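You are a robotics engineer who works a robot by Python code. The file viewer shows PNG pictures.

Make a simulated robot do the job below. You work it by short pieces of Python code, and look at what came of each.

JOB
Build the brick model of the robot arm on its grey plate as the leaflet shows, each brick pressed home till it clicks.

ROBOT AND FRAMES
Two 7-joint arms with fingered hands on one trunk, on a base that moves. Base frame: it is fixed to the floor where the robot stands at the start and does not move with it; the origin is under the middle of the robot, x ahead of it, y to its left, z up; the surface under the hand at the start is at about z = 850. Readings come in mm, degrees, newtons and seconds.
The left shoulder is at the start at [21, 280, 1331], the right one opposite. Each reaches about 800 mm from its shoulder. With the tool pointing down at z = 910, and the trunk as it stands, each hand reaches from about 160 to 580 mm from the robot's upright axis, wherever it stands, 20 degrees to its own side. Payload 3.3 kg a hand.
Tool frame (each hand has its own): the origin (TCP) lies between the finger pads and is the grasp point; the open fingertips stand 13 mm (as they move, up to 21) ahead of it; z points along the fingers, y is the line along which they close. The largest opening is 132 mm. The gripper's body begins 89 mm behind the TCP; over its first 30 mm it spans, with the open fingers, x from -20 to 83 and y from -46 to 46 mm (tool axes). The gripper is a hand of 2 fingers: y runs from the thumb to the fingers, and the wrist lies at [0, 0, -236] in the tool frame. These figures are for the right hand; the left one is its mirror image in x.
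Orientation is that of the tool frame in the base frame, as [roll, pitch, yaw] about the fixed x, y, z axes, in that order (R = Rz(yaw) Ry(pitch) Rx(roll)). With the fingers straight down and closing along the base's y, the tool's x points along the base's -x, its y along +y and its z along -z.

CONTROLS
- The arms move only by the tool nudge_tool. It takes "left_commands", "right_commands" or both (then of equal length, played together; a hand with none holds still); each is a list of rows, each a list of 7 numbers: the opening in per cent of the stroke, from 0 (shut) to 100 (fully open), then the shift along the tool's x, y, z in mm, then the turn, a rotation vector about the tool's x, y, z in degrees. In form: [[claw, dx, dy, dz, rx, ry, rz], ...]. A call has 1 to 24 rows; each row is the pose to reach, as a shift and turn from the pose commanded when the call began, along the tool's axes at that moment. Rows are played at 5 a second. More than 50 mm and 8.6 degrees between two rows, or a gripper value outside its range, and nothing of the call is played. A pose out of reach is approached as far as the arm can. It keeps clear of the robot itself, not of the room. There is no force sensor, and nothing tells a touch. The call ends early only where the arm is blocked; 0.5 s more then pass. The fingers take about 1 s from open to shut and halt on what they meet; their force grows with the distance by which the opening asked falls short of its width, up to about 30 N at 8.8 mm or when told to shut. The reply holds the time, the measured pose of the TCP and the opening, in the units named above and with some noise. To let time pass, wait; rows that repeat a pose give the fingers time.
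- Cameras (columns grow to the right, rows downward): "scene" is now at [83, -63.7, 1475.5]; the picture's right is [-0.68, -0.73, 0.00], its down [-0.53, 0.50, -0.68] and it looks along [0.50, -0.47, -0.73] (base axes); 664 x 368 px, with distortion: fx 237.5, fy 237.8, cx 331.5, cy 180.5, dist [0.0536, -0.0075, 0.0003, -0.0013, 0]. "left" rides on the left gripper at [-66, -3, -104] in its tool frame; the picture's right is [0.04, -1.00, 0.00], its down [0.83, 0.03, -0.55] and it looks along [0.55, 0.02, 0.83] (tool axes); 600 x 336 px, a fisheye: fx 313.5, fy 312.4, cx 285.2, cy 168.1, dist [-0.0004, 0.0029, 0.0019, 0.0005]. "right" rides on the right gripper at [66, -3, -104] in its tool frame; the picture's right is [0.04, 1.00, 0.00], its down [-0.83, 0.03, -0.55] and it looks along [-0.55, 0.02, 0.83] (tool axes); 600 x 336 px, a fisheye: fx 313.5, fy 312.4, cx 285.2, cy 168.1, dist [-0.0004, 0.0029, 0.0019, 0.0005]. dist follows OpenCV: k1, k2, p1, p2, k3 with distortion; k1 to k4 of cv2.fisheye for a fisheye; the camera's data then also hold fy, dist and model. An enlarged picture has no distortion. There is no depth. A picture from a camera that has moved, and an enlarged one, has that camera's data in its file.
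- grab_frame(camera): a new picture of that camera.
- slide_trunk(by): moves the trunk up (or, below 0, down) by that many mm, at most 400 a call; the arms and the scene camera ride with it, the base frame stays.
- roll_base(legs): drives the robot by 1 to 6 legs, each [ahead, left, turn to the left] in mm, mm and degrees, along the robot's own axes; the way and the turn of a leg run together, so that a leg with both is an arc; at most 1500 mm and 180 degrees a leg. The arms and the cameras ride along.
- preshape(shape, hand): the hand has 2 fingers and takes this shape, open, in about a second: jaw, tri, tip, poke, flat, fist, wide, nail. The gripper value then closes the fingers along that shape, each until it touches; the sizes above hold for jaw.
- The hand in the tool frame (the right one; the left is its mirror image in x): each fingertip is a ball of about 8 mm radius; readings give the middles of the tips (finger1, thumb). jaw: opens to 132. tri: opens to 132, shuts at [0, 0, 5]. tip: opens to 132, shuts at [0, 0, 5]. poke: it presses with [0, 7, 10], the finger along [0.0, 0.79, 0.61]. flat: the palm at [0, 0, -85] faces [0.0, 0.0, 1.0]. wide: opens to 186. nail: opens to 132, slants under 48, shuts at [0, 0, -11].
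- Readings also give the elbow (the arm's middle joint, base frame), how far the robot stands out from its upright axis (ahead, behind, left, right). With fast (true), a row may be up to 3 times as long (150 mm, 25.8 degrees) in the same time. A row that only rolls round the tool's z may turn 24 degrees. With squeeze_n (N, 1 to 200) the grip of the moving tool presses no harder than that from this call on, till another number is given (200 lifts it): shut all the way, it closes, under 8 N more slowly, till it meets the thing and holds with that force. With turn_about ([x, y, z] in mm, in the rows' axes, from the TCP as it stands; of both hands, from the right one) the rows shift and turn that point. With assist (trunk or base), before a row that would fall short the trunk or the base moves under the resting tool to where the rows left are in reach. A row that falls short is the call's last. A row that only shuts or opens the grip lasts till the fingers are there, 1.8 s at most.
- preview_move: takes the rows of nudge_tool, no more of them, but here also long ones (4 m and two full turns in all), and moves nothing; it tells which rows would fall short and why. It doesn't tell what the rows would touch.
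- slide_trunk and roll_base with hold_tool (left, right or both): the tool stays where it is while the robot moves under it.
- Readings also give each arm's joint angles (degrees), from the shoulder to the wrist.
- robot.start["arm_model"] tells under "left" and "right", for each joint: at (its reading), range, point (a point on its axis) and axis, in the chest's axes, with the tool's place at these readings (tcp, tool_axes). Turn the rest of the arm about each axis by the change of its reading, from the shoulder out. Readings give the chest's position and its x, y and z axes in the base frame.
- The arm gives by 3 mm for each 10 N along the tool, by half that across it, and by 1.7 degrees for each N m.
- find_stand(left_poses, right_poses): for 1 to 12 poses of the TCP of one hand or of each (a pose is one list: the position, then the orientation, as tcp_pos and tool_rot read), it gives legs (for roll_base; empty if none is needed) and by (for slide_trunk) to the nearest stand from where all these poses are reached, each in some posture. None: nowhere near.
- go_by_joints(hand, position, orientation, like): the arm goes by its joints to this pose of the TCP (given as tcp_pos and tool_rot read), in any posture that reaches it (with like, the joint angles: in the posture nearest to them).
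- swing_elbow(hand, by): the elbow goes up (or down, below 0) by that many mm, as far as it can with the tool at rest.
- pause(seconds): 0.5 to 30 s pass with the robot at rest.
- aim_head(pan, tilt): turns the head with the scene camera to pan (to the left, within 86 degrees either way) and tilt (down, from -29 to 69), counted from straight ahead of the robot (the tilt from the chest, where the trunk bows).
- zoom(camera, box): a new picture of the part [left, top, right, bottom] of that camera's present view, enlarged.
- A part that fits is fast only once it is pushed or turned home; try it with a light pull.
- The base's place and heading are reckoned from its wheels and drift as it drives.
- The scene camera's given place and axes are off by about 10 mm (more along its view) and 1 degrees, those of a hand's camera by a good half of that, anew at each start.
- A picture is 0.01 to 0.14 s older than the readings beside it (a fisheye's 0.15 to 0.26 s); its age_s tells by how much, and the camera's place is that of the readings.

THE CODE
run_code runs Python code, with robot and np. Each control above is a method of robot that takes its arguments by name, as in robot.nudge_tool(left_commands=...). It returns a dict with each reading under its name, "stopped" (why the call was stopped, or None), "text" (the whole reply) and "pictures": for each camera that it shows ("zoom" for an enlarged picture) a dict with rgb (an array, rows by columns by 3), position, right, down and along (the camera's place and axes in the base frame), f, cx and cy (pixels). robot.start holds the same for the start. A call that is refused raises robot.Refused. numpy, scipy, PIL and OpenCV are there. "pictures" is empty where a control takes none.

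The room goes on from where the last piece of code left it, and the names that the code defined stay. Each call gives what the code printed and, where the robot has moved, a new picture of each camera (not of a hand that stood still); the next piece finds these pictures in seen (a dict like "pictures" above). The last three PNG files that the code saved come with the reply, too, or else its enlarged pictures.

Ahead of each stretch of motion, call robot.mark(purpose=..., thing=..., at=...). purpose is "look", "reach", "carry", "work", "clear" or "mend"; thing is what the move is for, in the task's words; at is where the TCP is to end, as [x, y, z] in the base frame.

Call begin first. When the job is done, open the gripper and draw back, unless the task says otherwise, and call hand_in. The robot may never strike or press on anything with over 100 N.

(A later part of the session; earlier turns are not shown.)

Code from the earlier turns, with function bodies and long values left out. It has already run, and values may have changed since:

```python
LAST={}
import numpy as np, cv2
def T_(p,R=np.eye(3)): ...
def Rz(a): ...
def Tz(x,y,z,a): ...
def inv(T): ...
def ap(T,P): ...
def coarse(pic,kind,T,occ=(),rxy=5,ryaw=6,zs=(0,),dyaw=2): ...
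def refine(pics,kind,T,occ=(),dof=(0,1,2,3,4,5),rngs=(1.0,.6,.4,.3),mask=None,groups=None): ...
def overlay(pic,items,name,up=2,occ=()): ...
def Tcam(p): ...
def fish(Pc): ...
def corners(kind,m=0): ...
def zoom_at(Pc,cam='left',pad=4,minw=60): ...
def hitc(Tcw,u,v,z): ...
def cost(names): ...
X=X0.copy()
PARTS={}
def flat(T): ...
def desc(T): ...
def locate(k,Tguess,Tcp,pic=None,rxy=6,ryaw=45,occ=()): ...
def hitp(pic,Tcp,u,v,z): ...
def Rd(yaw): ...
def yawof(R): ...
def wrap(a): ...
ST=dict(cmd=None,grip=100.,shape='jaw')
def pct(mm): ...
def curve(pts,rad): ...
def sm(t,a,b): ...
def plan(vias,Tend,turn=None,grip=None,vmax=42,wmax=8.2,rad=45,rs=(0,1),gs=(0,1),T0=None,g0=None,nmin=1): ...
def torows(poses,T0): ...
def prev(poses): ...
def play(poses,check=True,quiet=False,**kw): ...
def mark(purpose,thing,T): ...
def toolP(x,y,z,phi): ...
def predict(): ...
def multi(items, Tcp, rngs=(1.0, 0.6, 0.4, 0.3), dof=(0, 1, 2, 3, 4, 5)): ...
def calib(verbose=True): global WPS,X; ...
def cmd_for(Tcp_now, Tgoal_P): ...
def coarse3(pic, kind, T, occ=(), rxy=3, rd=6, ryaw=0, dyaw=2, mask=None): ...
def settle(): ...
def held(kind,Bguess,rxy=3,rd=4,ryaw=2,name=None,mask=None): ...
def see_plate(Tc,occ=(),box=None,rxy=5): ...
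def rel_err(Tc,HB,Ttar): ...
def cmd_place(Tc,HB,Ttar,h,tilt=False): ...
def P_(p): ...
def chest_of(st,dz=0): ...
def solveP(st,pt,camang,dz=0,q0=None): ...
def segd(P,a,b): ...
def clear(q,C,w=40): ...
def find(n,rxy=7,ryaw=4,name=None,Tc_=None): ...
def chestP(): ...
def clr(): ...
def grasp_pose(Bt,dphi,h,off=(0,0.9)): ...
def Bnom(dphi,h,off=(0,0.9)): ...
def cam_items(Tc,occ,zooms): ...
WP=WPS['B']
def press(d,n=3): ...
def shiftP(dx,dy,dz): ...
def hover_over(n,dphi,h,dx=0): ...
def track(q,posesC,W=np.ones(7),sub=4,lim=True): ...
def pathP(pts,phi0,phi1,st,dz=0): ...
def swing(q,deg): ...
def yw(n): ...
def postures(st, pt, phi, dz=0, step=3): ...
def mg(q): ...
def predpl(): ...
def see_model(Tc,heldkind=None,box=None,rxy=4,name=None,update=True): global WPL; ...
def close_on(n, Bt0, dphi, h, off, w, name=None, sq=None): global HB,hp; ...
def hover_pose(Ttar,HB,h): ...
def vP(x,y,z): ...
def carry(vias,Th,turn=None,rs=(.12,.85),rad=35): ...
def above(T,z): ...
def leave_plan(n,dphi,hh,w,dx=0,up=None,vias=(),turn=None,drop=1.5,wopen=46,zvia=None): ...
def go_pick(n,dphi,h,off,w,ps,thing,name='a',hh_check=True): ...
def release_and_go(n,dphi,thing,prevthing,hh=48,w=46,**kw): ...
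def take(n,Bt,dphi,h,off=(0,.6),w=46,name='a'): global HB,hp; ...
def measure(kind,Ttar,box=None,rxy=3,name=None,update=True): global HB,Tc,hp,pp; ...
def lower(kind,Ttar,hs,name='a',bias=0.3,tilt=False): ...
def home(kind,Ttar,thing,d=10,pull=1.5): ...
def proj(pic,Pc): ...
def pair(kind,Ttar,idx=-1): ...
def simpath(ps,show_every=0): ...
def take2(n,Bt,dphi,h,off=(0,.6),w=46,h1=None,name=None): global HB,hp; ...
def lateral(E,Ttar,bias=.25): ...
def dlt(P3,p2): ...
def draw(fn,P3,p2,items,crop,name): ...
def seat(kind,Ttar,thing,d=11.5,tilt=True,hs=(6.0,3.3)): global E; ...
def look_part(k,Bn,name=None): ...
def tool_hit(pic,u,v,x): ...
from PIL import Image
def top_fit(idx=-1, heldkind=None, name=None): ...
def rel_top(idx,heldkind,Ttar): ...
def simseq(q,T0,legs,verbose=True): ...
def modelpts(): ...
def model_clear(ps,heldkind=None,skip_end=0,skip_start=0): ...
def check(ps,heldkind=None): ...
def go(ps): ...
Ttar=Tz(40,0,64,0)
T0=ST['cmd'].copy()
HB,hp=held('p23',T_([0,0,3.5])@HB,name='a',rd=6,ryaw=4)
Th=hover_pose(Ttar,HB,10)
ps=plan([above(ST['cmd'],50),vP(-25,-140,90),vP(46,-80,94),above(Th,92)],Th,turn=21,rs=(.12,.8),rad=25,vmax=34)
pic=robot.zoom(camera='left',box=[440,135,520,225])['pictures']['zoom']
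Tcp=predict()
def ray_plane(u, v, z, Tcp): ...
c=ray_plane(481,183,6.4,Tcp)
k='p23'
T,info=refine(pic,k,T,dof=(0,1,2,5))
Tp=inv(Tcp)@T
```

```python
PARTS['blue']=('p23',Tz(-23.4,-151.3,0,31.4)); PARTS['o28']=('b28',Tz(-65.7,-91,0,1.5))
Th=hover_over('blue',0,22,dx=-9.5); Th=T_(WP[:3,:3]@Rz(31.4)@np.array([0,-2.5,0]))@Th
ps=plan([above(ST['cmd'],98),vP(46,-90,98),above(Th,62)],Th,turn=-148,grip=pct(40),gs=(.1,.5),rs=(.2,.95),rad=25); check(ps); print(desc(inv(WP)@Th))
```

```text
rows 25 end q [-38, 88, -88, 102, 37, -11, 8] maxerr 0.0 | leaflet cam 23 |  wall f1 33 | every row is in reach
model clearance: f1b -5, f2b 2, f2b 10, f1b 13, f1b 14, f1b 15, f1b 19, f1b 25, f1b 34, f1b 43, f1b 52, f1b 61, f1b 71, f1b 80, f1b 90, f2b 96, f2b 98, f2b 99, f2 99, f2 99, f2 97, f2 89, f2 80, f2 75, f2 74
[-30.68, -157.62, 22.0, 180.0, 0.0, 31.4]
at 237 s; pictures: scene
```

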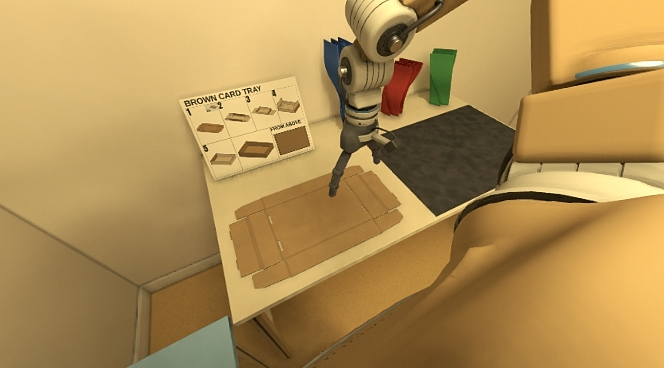

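```python
ps=plan([above(ST['cmd'],96),vP(30,-80,96),above(Th,62)],Th,turn=-148,grip=pct(40),gs=(.1,.5),rs=(.08,.96),rad=25); check(ps)
mark('mend','blue 2x3 plate',hover_over('blue',0,-4,dx=-9.5)); play(ps,squeeze_n=200); settle(); clr()
T,pic=find('blue',rxy=5,ryaw=4,name='b'); Bt=X@T; print('in tool',desc(Bt))
T2,_=find('o28',rxy=5,name='a'); print('o28 in blue frame',desc(inv(T)@T2), LAST['left_fingertips'])
```

```text
rows 21 end q [-39, 88, -87, 102, 37, -11, 8] maxerr 0.0 | leaflet cam 43 |  wall f1 33 | every row is in reach
model clearance: f1b -5, f2b 3, f1b 10, f1b 12, f1b 12, f1b 17, f1b 26, f1b 36, f1b 47, f1b 59, f1b 70, f1b 83, f2b 88, f2b 92, f2 94, f2 96, f2 97, f2 92, f2 83, f2 76, f2 74
t 241.3 rows 21 err(tool) [0.51, 2.01, -1.08, -0.3, -0.1, 0.03] w 38.7 tips [[0.0, 27.9, -10.8], [-0.1, -27.5, -10.9]] q [-36.8, 87.6, -90.3, 101.1, 38.0, -10.5, 7.7]
leaflet f1 96, wall upper 137 elbow [ 75. -98. 490.]
blue [-21.83, -153.18, -0.43, 0.0, 0.0, 31.37] moved [ 1.6 -1.9 -0.4] {'med': 0.33, 'n': 680, 'frac': 1.0}
in tool [9.09, -1.34, 23.09, -179.7, 0.1, 0.1]
o28 [-64.58, -93.22, -0.67, 0.0, 0.0, 1.5] moved [ 1.1 -2.2 -0.7] {'med': 0.38, 'n': 1403, 'frac': 0.84}
o28 in blue frame [-5.29, 73.45, -0.23, 0.0, 0.0, -29.87] [[0.0, 27.9, -10.8], [-0.1, -27.5, -10.9]]
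at 242 s; pictures: scene, left, b.png, a.png
```

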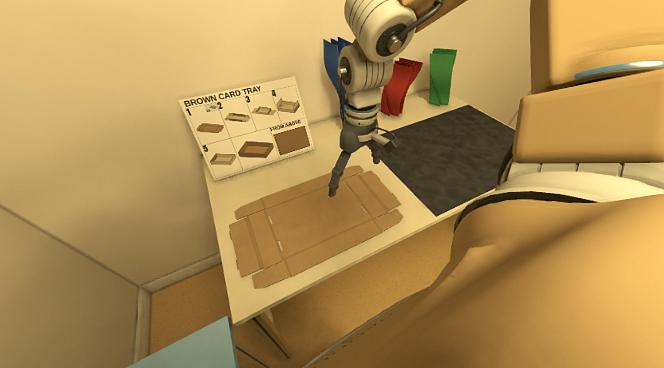

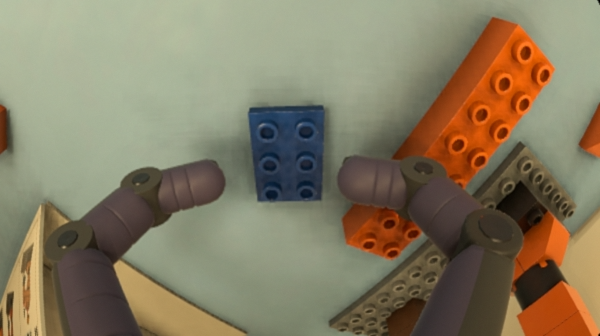

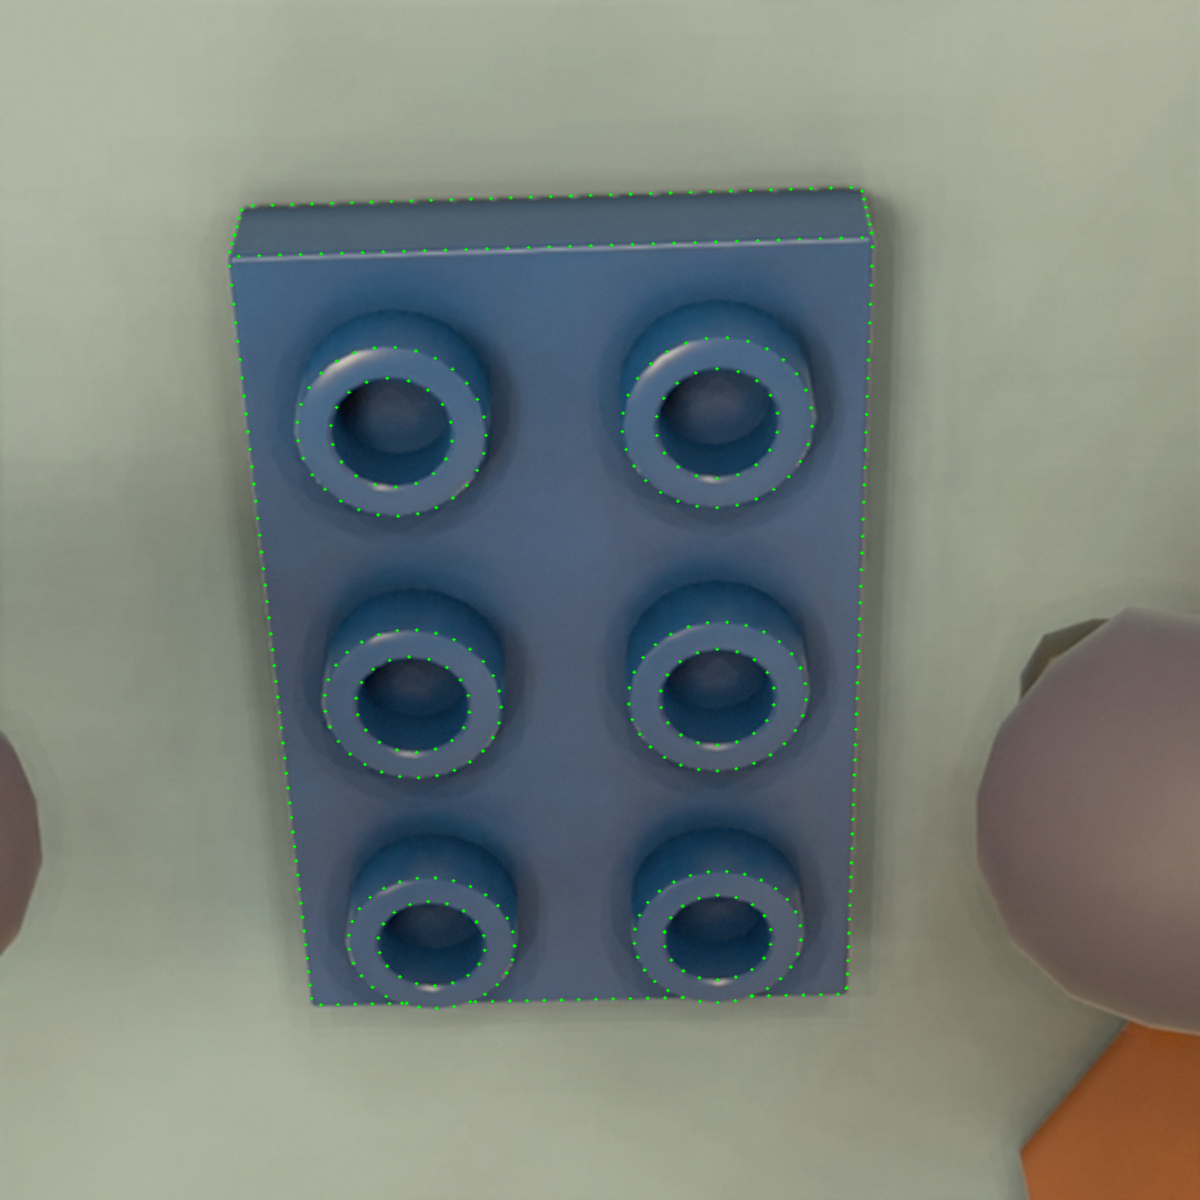

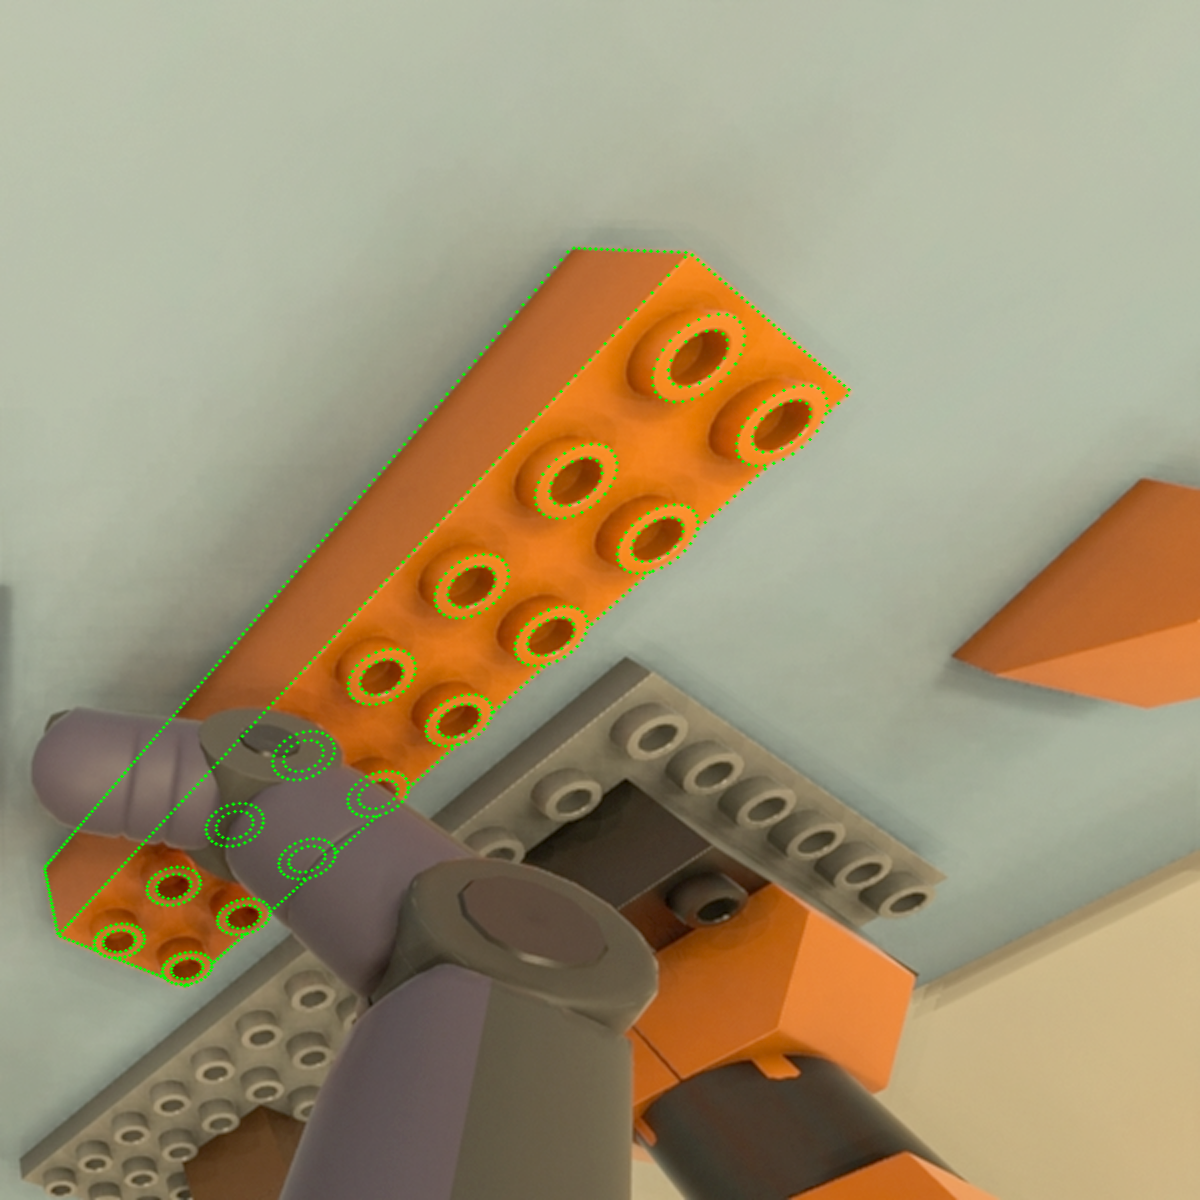

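```python
PARTS['o28']=('b28',Tz(-64.6,-93.2,0,1.5))
off=(10.2,-3.2)
play([(ST['grip'],grasp_pose(Bt,0,h,off)) for h in (15,7)],check=False); settle()
Bt=look_part('p23',Bnom(0,7,off))
Tg=grasp_pose(Bt,0,-3.6,off); print(desc(inv(ST['cmd'])@Tg))
assert np.linalg.norm((inv(ST['cmd'])@Tg)[:2,3])<4
play([(ST['grip'],grasp_pose(Bt,0,3,off)),(ST['grip'],Tg)],check=False); settle()
Bt=look_part('p23',Bnom(0,-3,off)); T2,_=find('o28',rxy=3); print(LAST['left_fingertips'])
```

```text
t 242.6 rows 2 err(tool) [1.14, 1.41, 0.33, -0.3, 0.0, -0.16] w 38.7 tips [[0.0, 27.9, -10.8], [-0.1, -27.5, -10.9]] q [-35.5, 85.0, -89.1, 98.3, 35.5, -10.7, 8.3]
in tool [9.3, -3.09, 6.57, 180.0, 0.0, 0.16] {'med': 0.38, 'n': 667, 'frac': 0.99}
[-0.91, 0.08, 10.17, 0.0, 0.0, 0.16]
t 243.8 rows 2 err(tool) [-0.49, 2.18, 0.26, -0.3, -0.1, -0.32] w 39.4 tips [[0.0, 27.9, -10.8], [0.2, -28.0, -11.8]] q [-35.0, 83.1, -88.6, 96.1, 34.4, -10.5, 8.6]
in tool [11.59, -3.43, -3.47, 180.0, 0.0, 0.15] {'med': 0.41, 'n': 666, 'frac': 0.99}
o28 [-65.23, -93.44, -1.21, 0.0, 0.0, 1.59] moved [-0.6 -0.2 -1.2] {'med': 0.38, 'n': 1388, 'frac': 0.84}
[[0.0, 27.9, -10.8], [0.2, -28.0, -11.8]]
at 244 s; pictures: scene, left, 658_zoom.png, 661_zoom.png, 662_zoom.png
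```

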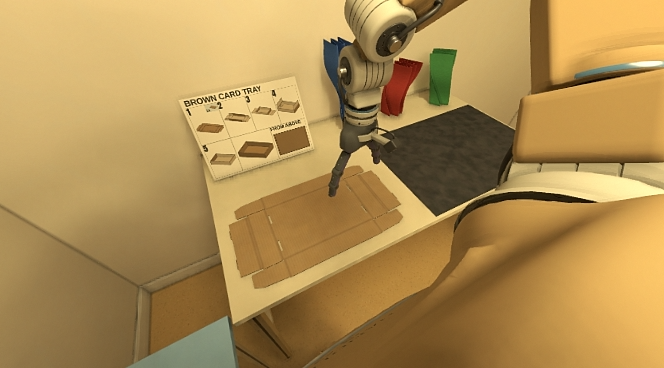

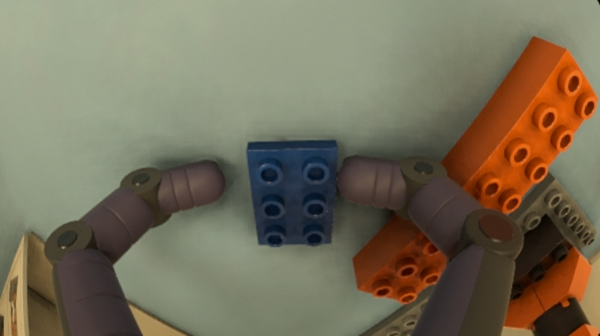

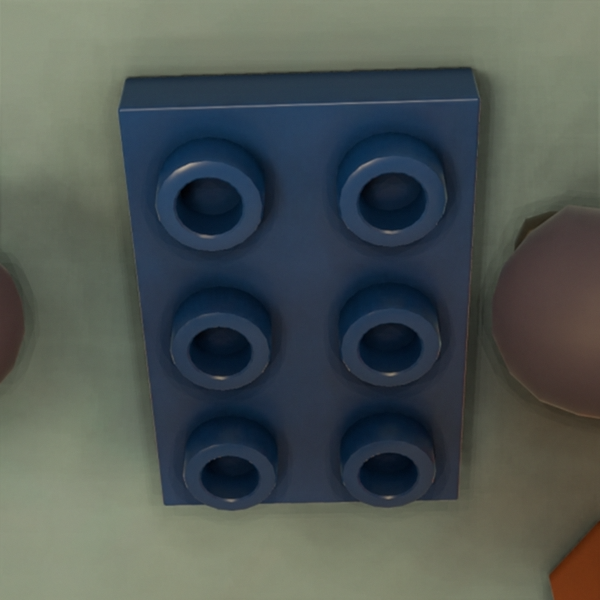

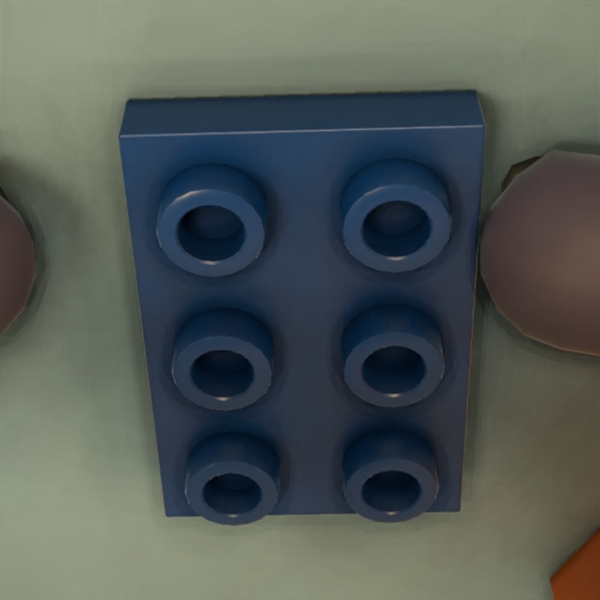

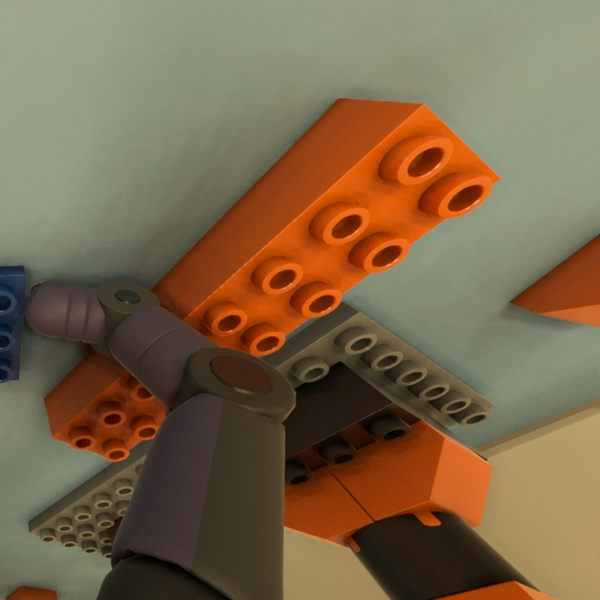

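```python
Tg=ST['cmd']@T_([3.2,0,-0.2])
play([(ST['grip'],Tg),(ST['grip'],Tg)],check=False)
play([(0,Tg),(0,Tg)],check=False,squeeze_n=2); settle()
HB,hp=held('p23',Bnom(0,-3.3,(8.5,-1)),name='a',rxy=4,ryaw=4); print(LAST['left_fingertips'],LAST['left_grip_width'])
```

```text
t 245.6 rows 2 err(tool) [1.79, -0.18, -1.04, -0.3, -0.1, -0.32] w 39.8 tips [[0.0, 27.9, -10.8], [0.3, -27.1, -11.0]] q [-34.6, 83.6, -88.4, 96.2, 33.8, -10.2, 9.0]
t 246.7 rows 2 err(tool) [1.97, -0.05, -0.44, -0.2, -0.1, -0.32] w 28.9 tips [[0.1, 20.9, -11.0], [-0.5, -23.8, -12.2]] q [-34.6, 83.5, -88.3, 96.1, 33.7, -10.3, 9.0]
held in tool [8.26, -0.49, -3.51, -179.84, 0.22, -1.51] {'med': 0.34, 'n': 656, 'frac': 0.98}
[[0.1, 20.9, -11.0], [-0.5, -23.8, -12.2]] 28.2
at 247 s; pictures: scene, left, a.png
```

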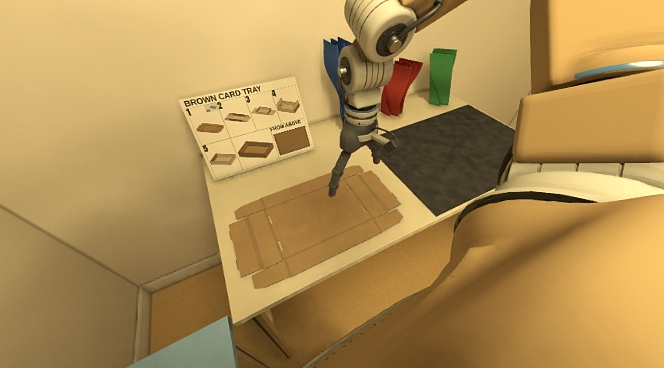

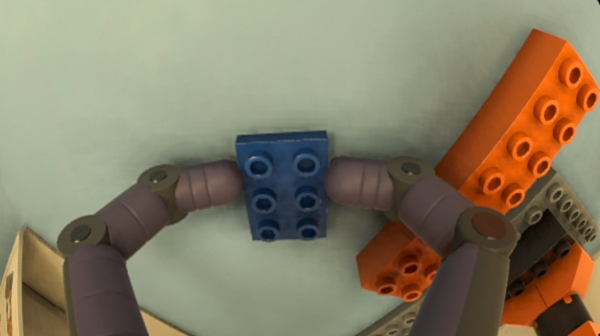

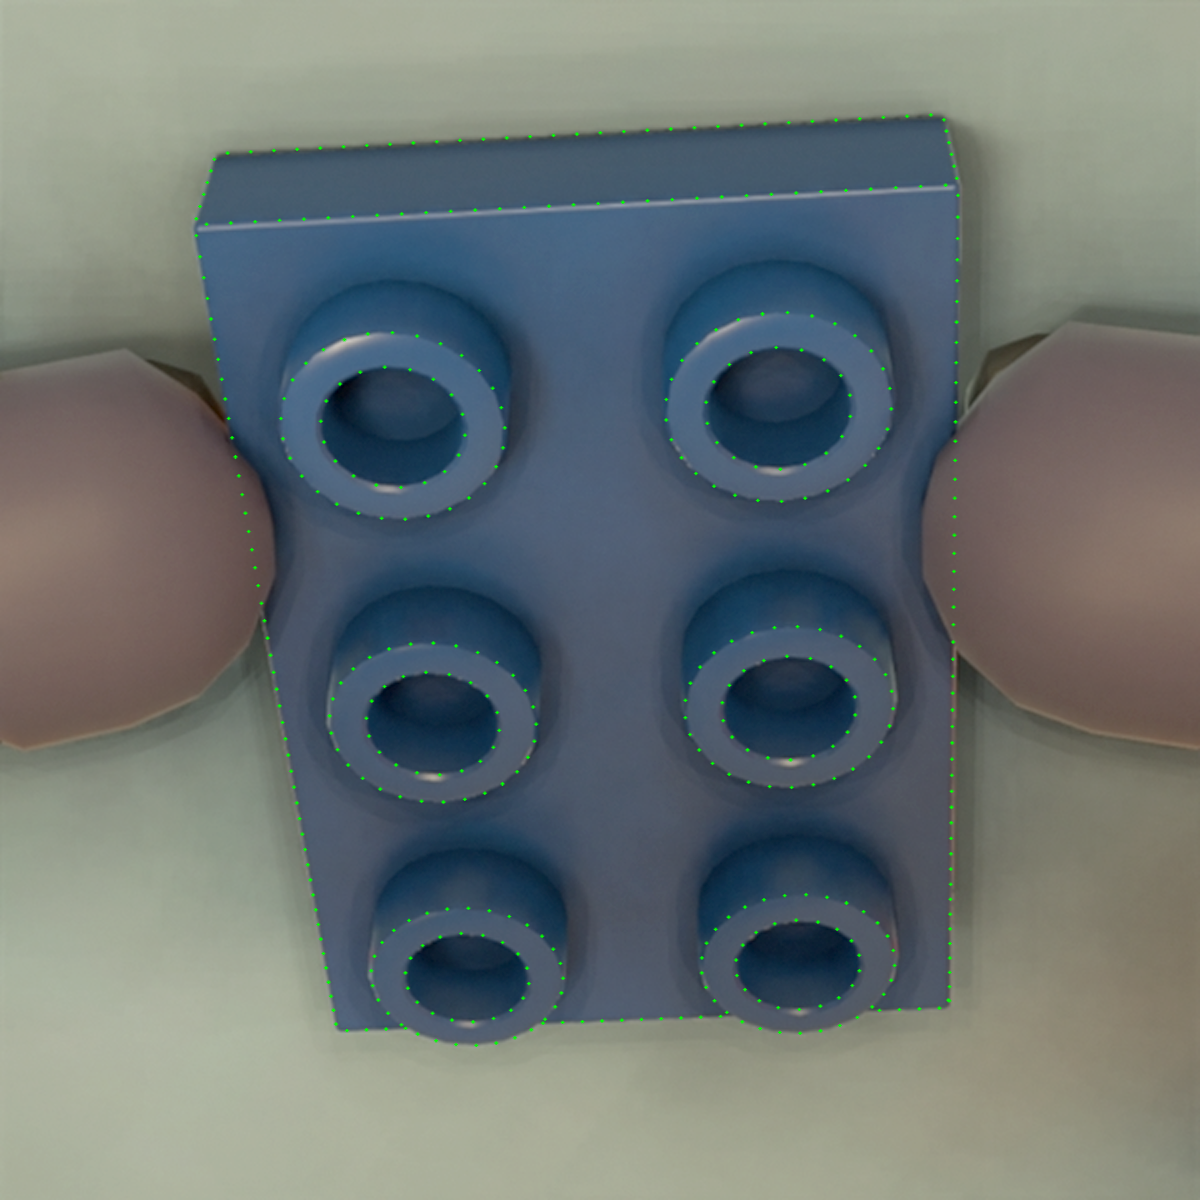

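```python
T0=ST['cmd'].copy()
play([(0,T_([0,0,z])@T0) for z in (5,11)],check=False); settle()
HB,hp=held('p23',T_([0,0,1.5])@HB,rd=6,ryaw=3); print(LAST['left_fingertips'])
for i in range(2):
    r=robot.pause(seconds=0.8); LAST.update({k:v for k,v in r.items() if k!='pictures'})
    HB,hp=held('p23',HB,name='a',rd=4,ryaw=2); print(LAST['left_fingertips'])
```

```text
t 247.8 rows 2 err(tool) [0.93, 0.91, 1.76, -0.2, -0.1, -0.32] w 27.4 tips [[0.1, 20.9, -11.0], [-0.5, -23.8, -12.2]] q [-35.4, 85.2, -88.9, 98.4, 35.1, -10.7, 8.5]
held in tool [7.99, -0.58, -1.96, -179.39, -2.81, -1.48] {'med': 0.44, 'n': 655, 'frac': 0.98}
[[0.1, 20.9, -11.0], [-0.5, -23.8, -12.2]]
held in tool [8.01, -0.6, -1.97, -179.38, -2.78, -1.47] {'med': 0.42, 'n': 651, 'frac': 0.97}
[[0.1, 20.9, -11.0], [-0.5, -23.8, -12.2]]
held in tool [8.0, -0.6, -1.98, -179.38, -2.79, -1.47] {'med': 0.42, 'n': 649, 'frac': 0.97}
[[0.1, 20.9, -11.0], [-0.5, -23.8, -12.2]]
at 250 s; pictures: scene, left, a.png
```

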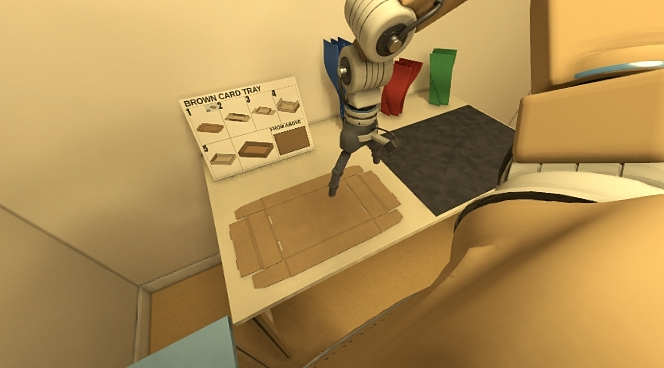

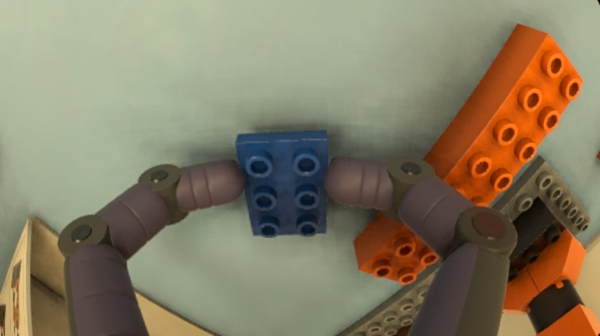

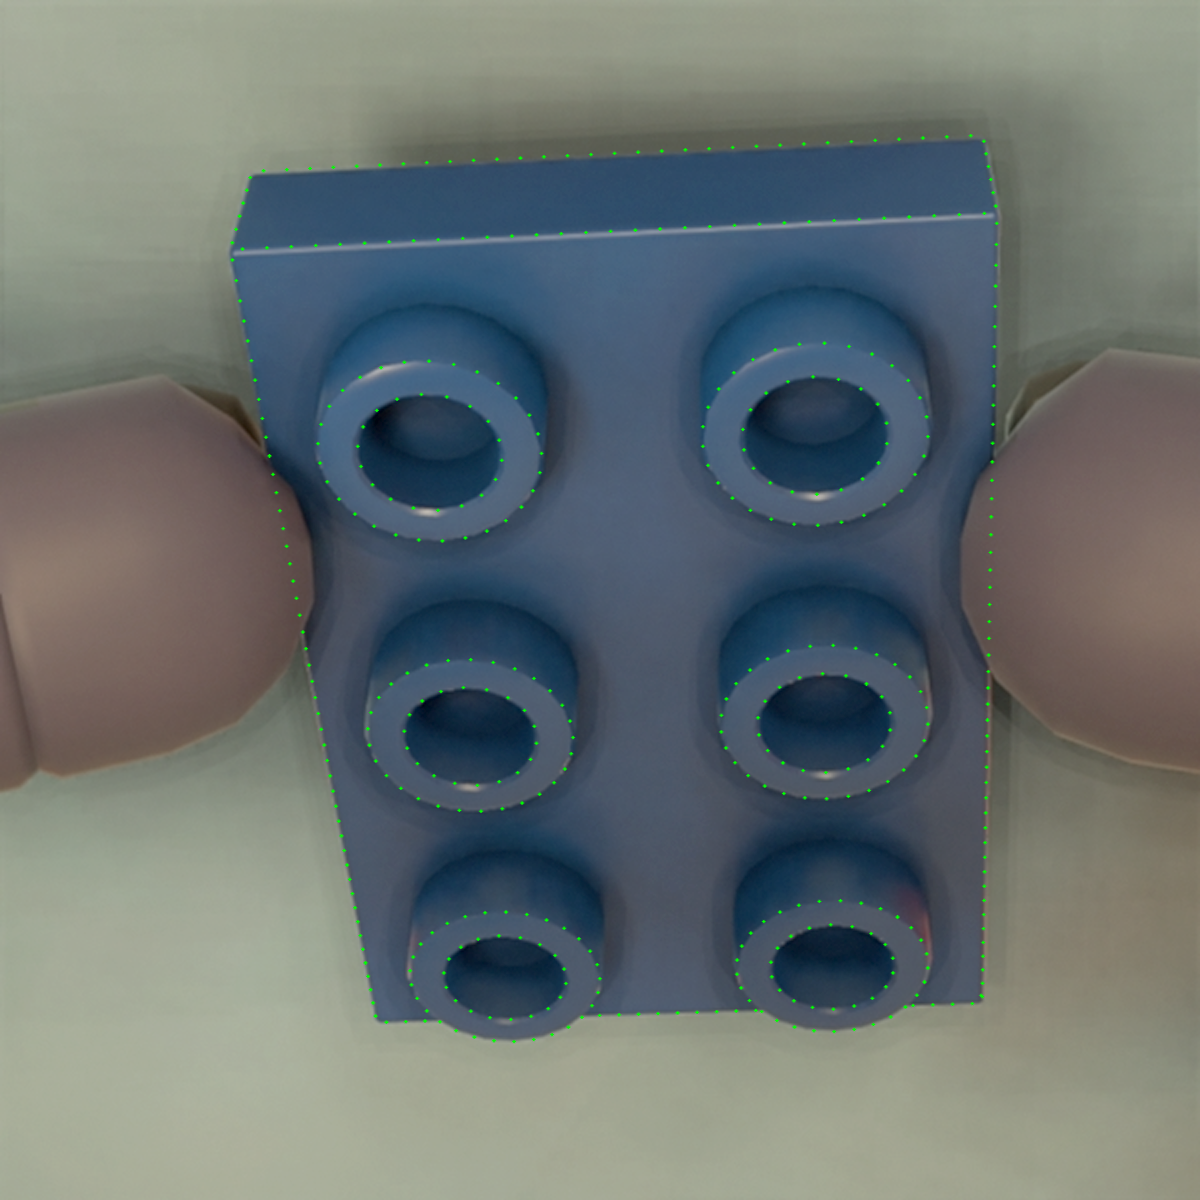

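```python
Tm=toolP(-12,-160,22,135)
ps=plan([],Tm,turn=103,vmax=20); check(ps,'p23')
mark('carry','blue 2x3 plate',hover_pose(Ttar,HB,9))
play(ps); settle()
HB,hp=held('p23',HB,name='a',rd=5,ryaw=3); print(LAST['left_fingertips'])
```

```text
rows 13 end q [-36, 90, -87, 105, 34, -13, 111] maxerr 0.0 | leaflet cam 47 |  wall upper 134 | every row is in reach
model clearance: f2 76, f2 81, f2 87, f2 93, held 94, held 95, held 97, held 96, held 95, held 94, held 94, held 95, f1 91
t 253.0 rows 13 err(tool) [-1.71, -0.51, 0.32, 0.3, 0.1, 0.03] w 0.0 tips [[-0.3, 4.8, -10.0], [0.6, -8.4, -10.5]] q [-37.3, 89.3, -85.9, 104.3, 34.0, -12.5, 111.2]
held in tool [10.93, 3.28, 3.67, 178.42, -2.03, 0.55] {'med': 0.68, 'n': 180, 'frac': 0.27}
[[-0.2, 4.9, -10.9], [0.6, -8.4, -10.5]]
at 253 s; pictures: scene, left, a.png
```

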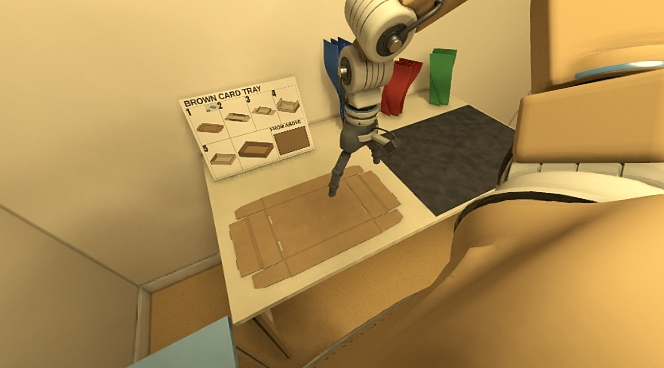

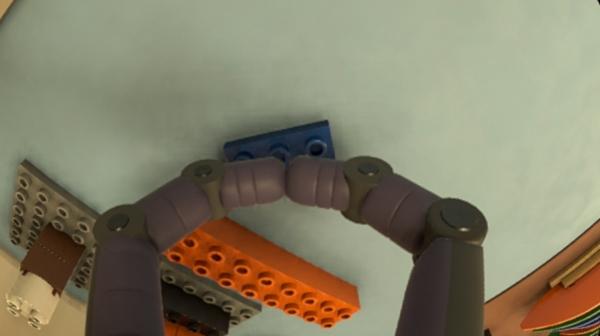

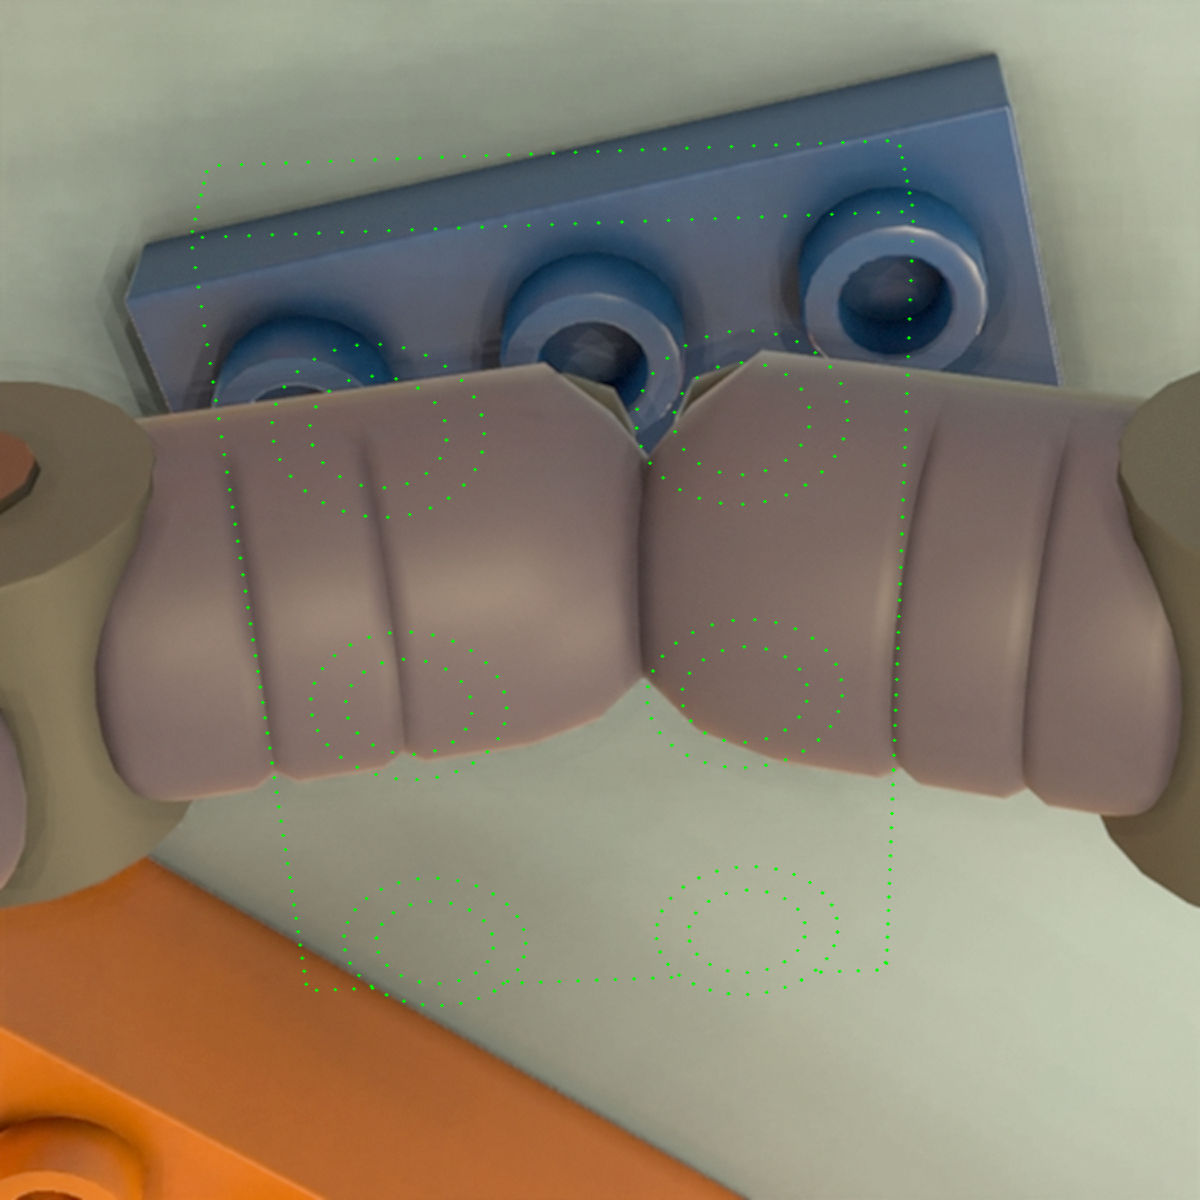

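```python
Tcp=predict(); pic=robot.zoom(camera='left',box=[215,95,345,225])['pictures']['zoom']
cs=[ray_plane(u,v,6.4,Tcp) for u,v in ((224.5,148),(329,126))]; print(cs)
d=(cs[0]-cs[1]); yaw=np.degrees(np.arctan2(d[1],d[0])); c=(cs[0]+cs[1])/2+15.9*np.array([-np.sin(np.radians(yaw)),np.cos(np.radians(yaw))]); print(np.linalg.norm(d),yaw,c)
T=Tcp@Tz(c[0],c[1],0,yaw); T=coarse(pic,'p23',T,rxy=3,ryaw=4,dyaw=1); T,info=refine(pic,'p23',T,dof=(0,1,5)); Tp=inv(Tcp)@T; print(desc(Tp),info); overlay(pic,[('p23',T)],'a')
T2,_=find('o28',rxy=3)
```

```text
[array([   7.24864113, -142.47456218]), array([ -18.58465442, -180.61322557])]
46.06426819241959 55.88817689327756 [ -18.83232623 -152.62701718]
[-18.88, -152.42, 0.0, 0.0, 0.0, 56.58] {'med': 0.47, 'n': 355, 'frac': 0.5}
o28 [-63.92, -90.66, -0.6, 0.0, 0.0, 2.7] moved [ 0.7  2.5 -0.6] {'med': 0.4, 'n': 1523, 'frac': 0.89}
at 253 s; pictures: a.png
```

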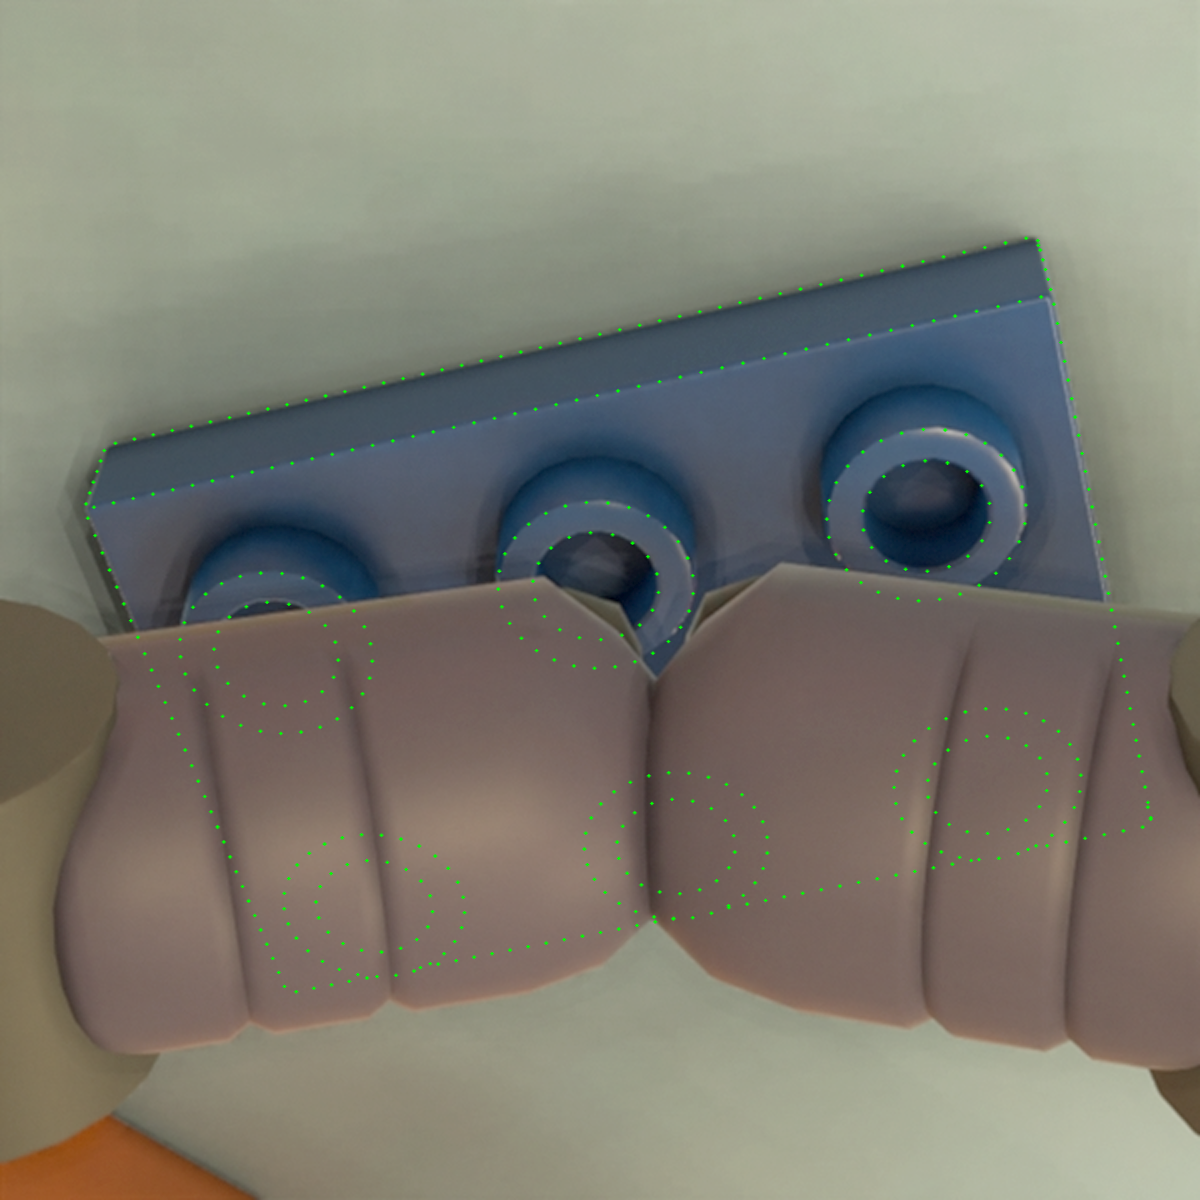

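```python
PARTS['blue']=('p23',Tz(-18.3,-153.5,0,56.6)); PARTS['o28']=('b28',Tz(-63.9,-92,0,2.7))
Th=hover_over('blue',0,16)
ps=plan([],Th,turn=-78,grip=pct(42),gs=(0,.4),vmax=20)
mark('mend','blue 2x3 plate',hover_over('blue',0,-4)); play(ps,squeeze_n=200); settle()
T,pic=find('blue',rxy=4,ryaw=4); Bt=X@T; print('in tool',desc(Bt),LAST['left_fingertips'])
off=(0,-0.2)
play([(ST['grip'],grasp_pose(Bt,0,h,off)) for h in (9,-1)],check=False); settle()
Bt=look_part('p23',Bnom(0,-1,off))
Tg=grasp_pose(Bt,0,-4.8,off); print(desc(inv(ST['cmd'])@Tg))
assert np.linalg.norm((inv(ST['cmd'])@Tg)[:2,3])<4
play([(ST['grip'],Tg),(ST['grip'],Tg)],check=False)
play([(0,Tg),(0,Tg)],check=False,squeeze_n=5); settle()
HB,hp=held('p23',Bnom(0,-3.8,off),name='a'); print(LAST['left_fingertips'])
```

```text
t 255.8 rows 10 err(tool) [0.03, 0.84, -0.28, 0.0, -0.2, 0.23] w 40.1 tips [[0.4, 29.0, -9.6], [0.0, -31.2, -12.0]] q [-37.2, 88.0, -86.1, 101.0, 33.9, -10.8, 33.6]
blue [-19.14, -152.33, -0.06, 0.0, 0.0, 56.6] moved [-0.8  1.2 -0.1] {'med': 0.36, 'n': 680, 'frac': 0.99}
in tool [0.62, -1.35, 16.34, 179.9, 0.3, -0.13] [[0.4, 29.0, -9.6], [0.0, -31.2, -12.0]]
t 257.3 rows 2 err(tool) [0.54, -0.62, -1.22, 0.1, -0.3, 0.27] w 40.1 tips [[0.4, 29.0, -9.6], [0.0, -31.2, -12.0]] q [-35.9, 85.3, -85.0, 97.2, 31.3, -10.0, 34.6]
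in tool [-0.65, 0.64, -0.93, 180.0, 0.0, -0.06] {'med': 0.38, 'n': 673, 'frac': 1.0}
[-0.65, 0.84, 3.87, 0.0, 0.0, -0.06]
t 258.4 rows 2 err(tool) [-0.44, -1.35, -0.98, 0.1, -0.3, 0.32] w 41.1 tips [[-0.5, 27.5, -10.6], [0.0, -31.2, -12.0]] q [-35.8, 84.6, -84.8, 96.6, 31.1, -10.0, 34.6]
t 259.3 rows 2 err(tool) [-0.58, -1.32, -0.78, 0.2, -0.3, 0.32] w 30.5 tips [[0.7, 22.2, -11.2], [0.6, -24.8, -12.1]] q [-35.7, 84.6, -84.8, 96.7, 31.0, -10.1, 34.6]
held in tool [0.54, -0.21, -4.39, 179.88, 0.28, -0.04] {'med': 0.39, 'n': 658, 'frac': 0.98}
[[-0.6, 19.4, -12.1], [-0.4, -23.4, -11.5]]
at 260 s; pictures: scene, left, a.png
```

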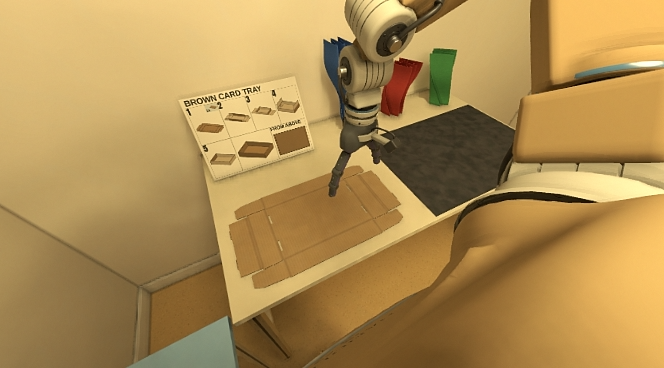

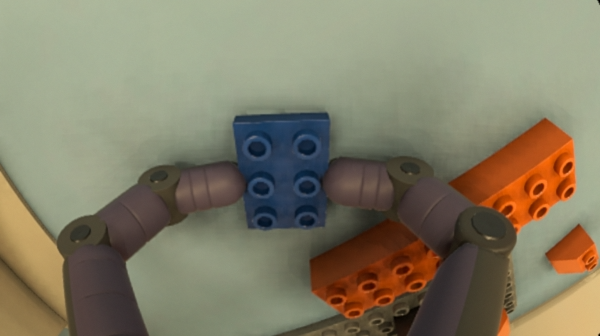

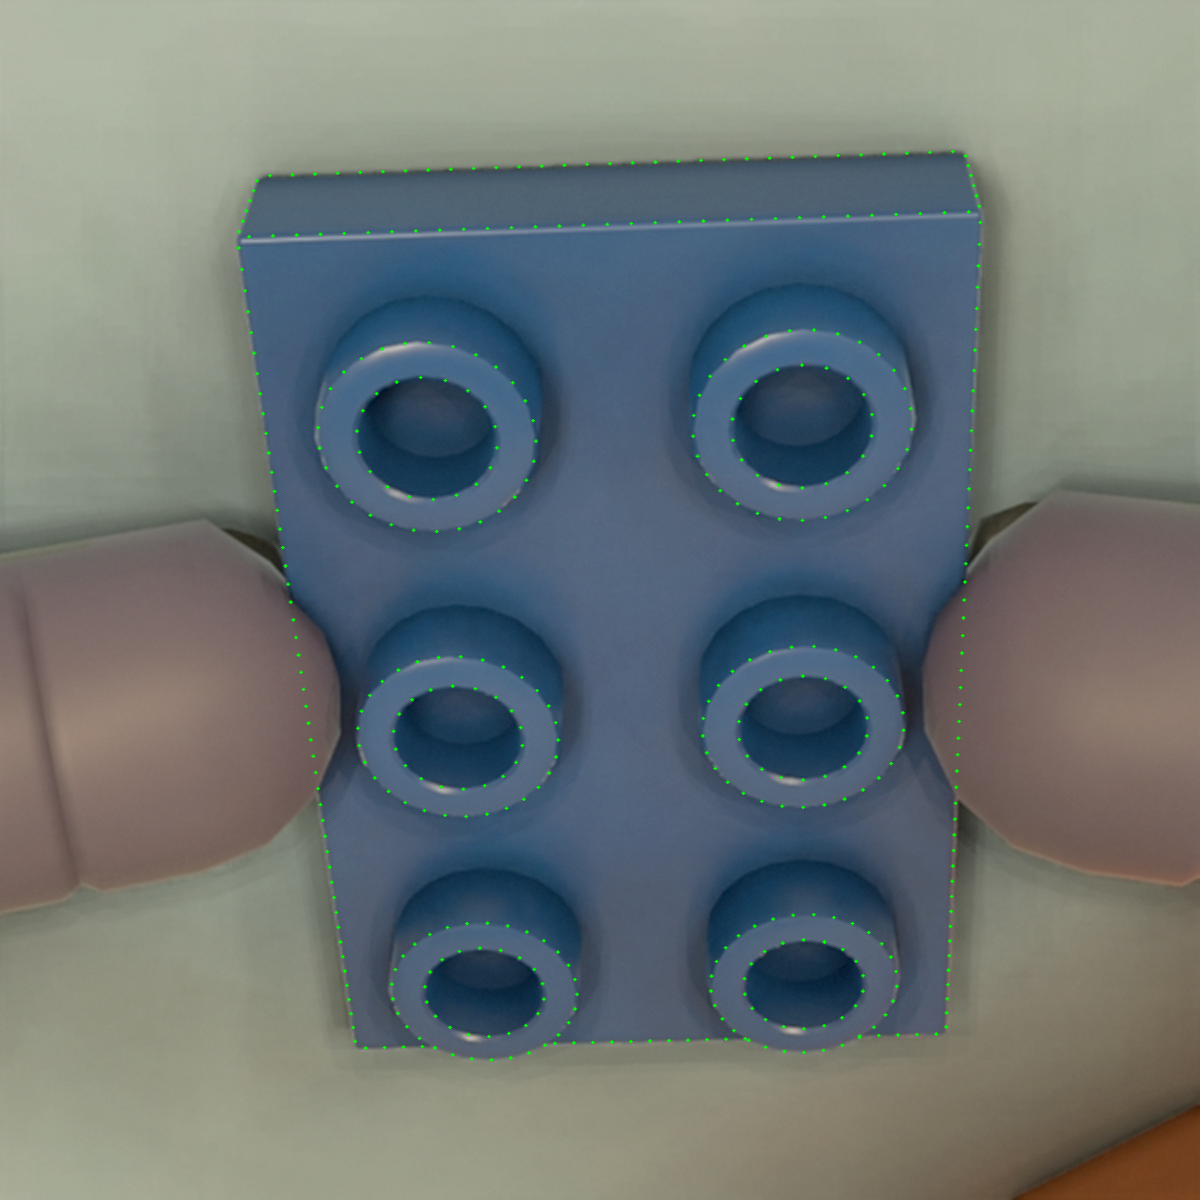

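```python
Ttar=Tz(40,0,64,0)
mark('carry','blue 2x3 plate',toolP(40,2,66,0))
T0=ST['cmd'].copy()
play([(0,T_([0,0,z])@T0) for z in (5,12,19)],check=False); settle()
HB,hp=held('p23',T_([0,0,3.5])@HB,rd=6,ryaw=3); print(LAST['left_fingertips'])
assert LAST['left_grip_width']>20
Tm=toolP(40,-105,17,0)
ps=plan([vP(20,-145,16)],Tm,turn=-56,vmax=16,rad=20); check(ps,'p23')
play(ps); settle()
HB,hp=held('p23',HB,name='a',rd=5,ryaw=3); print(LAST['left_fingertips'])
```

```text
t 260.9 rows 3 err(tool) [0.39, 0.29, 0.42, 0.2, -0.3, 0.32] w 25.3 tips [[0.3, 19.2, -10.1], [-0.8, -22.9, -11.4]] q [-37.2, 87.6, -85.8, 100.4, 33.6, -10.6, 34.0]
held in tool [0.47, -0.35, 0.29, 179.43, 0.49, 0.24] {'med': 0.41, 'n': 648, 'frac': 0.96}
[[0.0, 20.5, -11.1], [0.8, -21.8, -11.4]]
rows 7 end q [-30, 95, -77, 102, 18, -7, -16] maxerr 0.0 | leaflet wrist 46 |  wall upper 127 | every row is in reach
model clearance: f2 76, f2 68, f2 59, f2 49, f2 41, f2 31, f2 26
t 263.8 rows 7 err(tool) [0.38, 0.59, -0.28, -0.1, -0.1, -0.17] w 25.0 tips [[0.0, 20.5, -11.1], [0.8, -21.8, -11.4]] q [-30.8, 94.6, -77.8, 101.0, 18.9, -6.5, -16.3]
held in tool [0.44, -0.17, 0.27, -179.57, 0.45, 0.24] {'med': 0.4, 'n': 640, 'frac': 0.95}
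[[0.0, 20.5, -11.1], [0.8, -21.8, -11.4]]
at 264 s; pictures: scene, left, a.png
```

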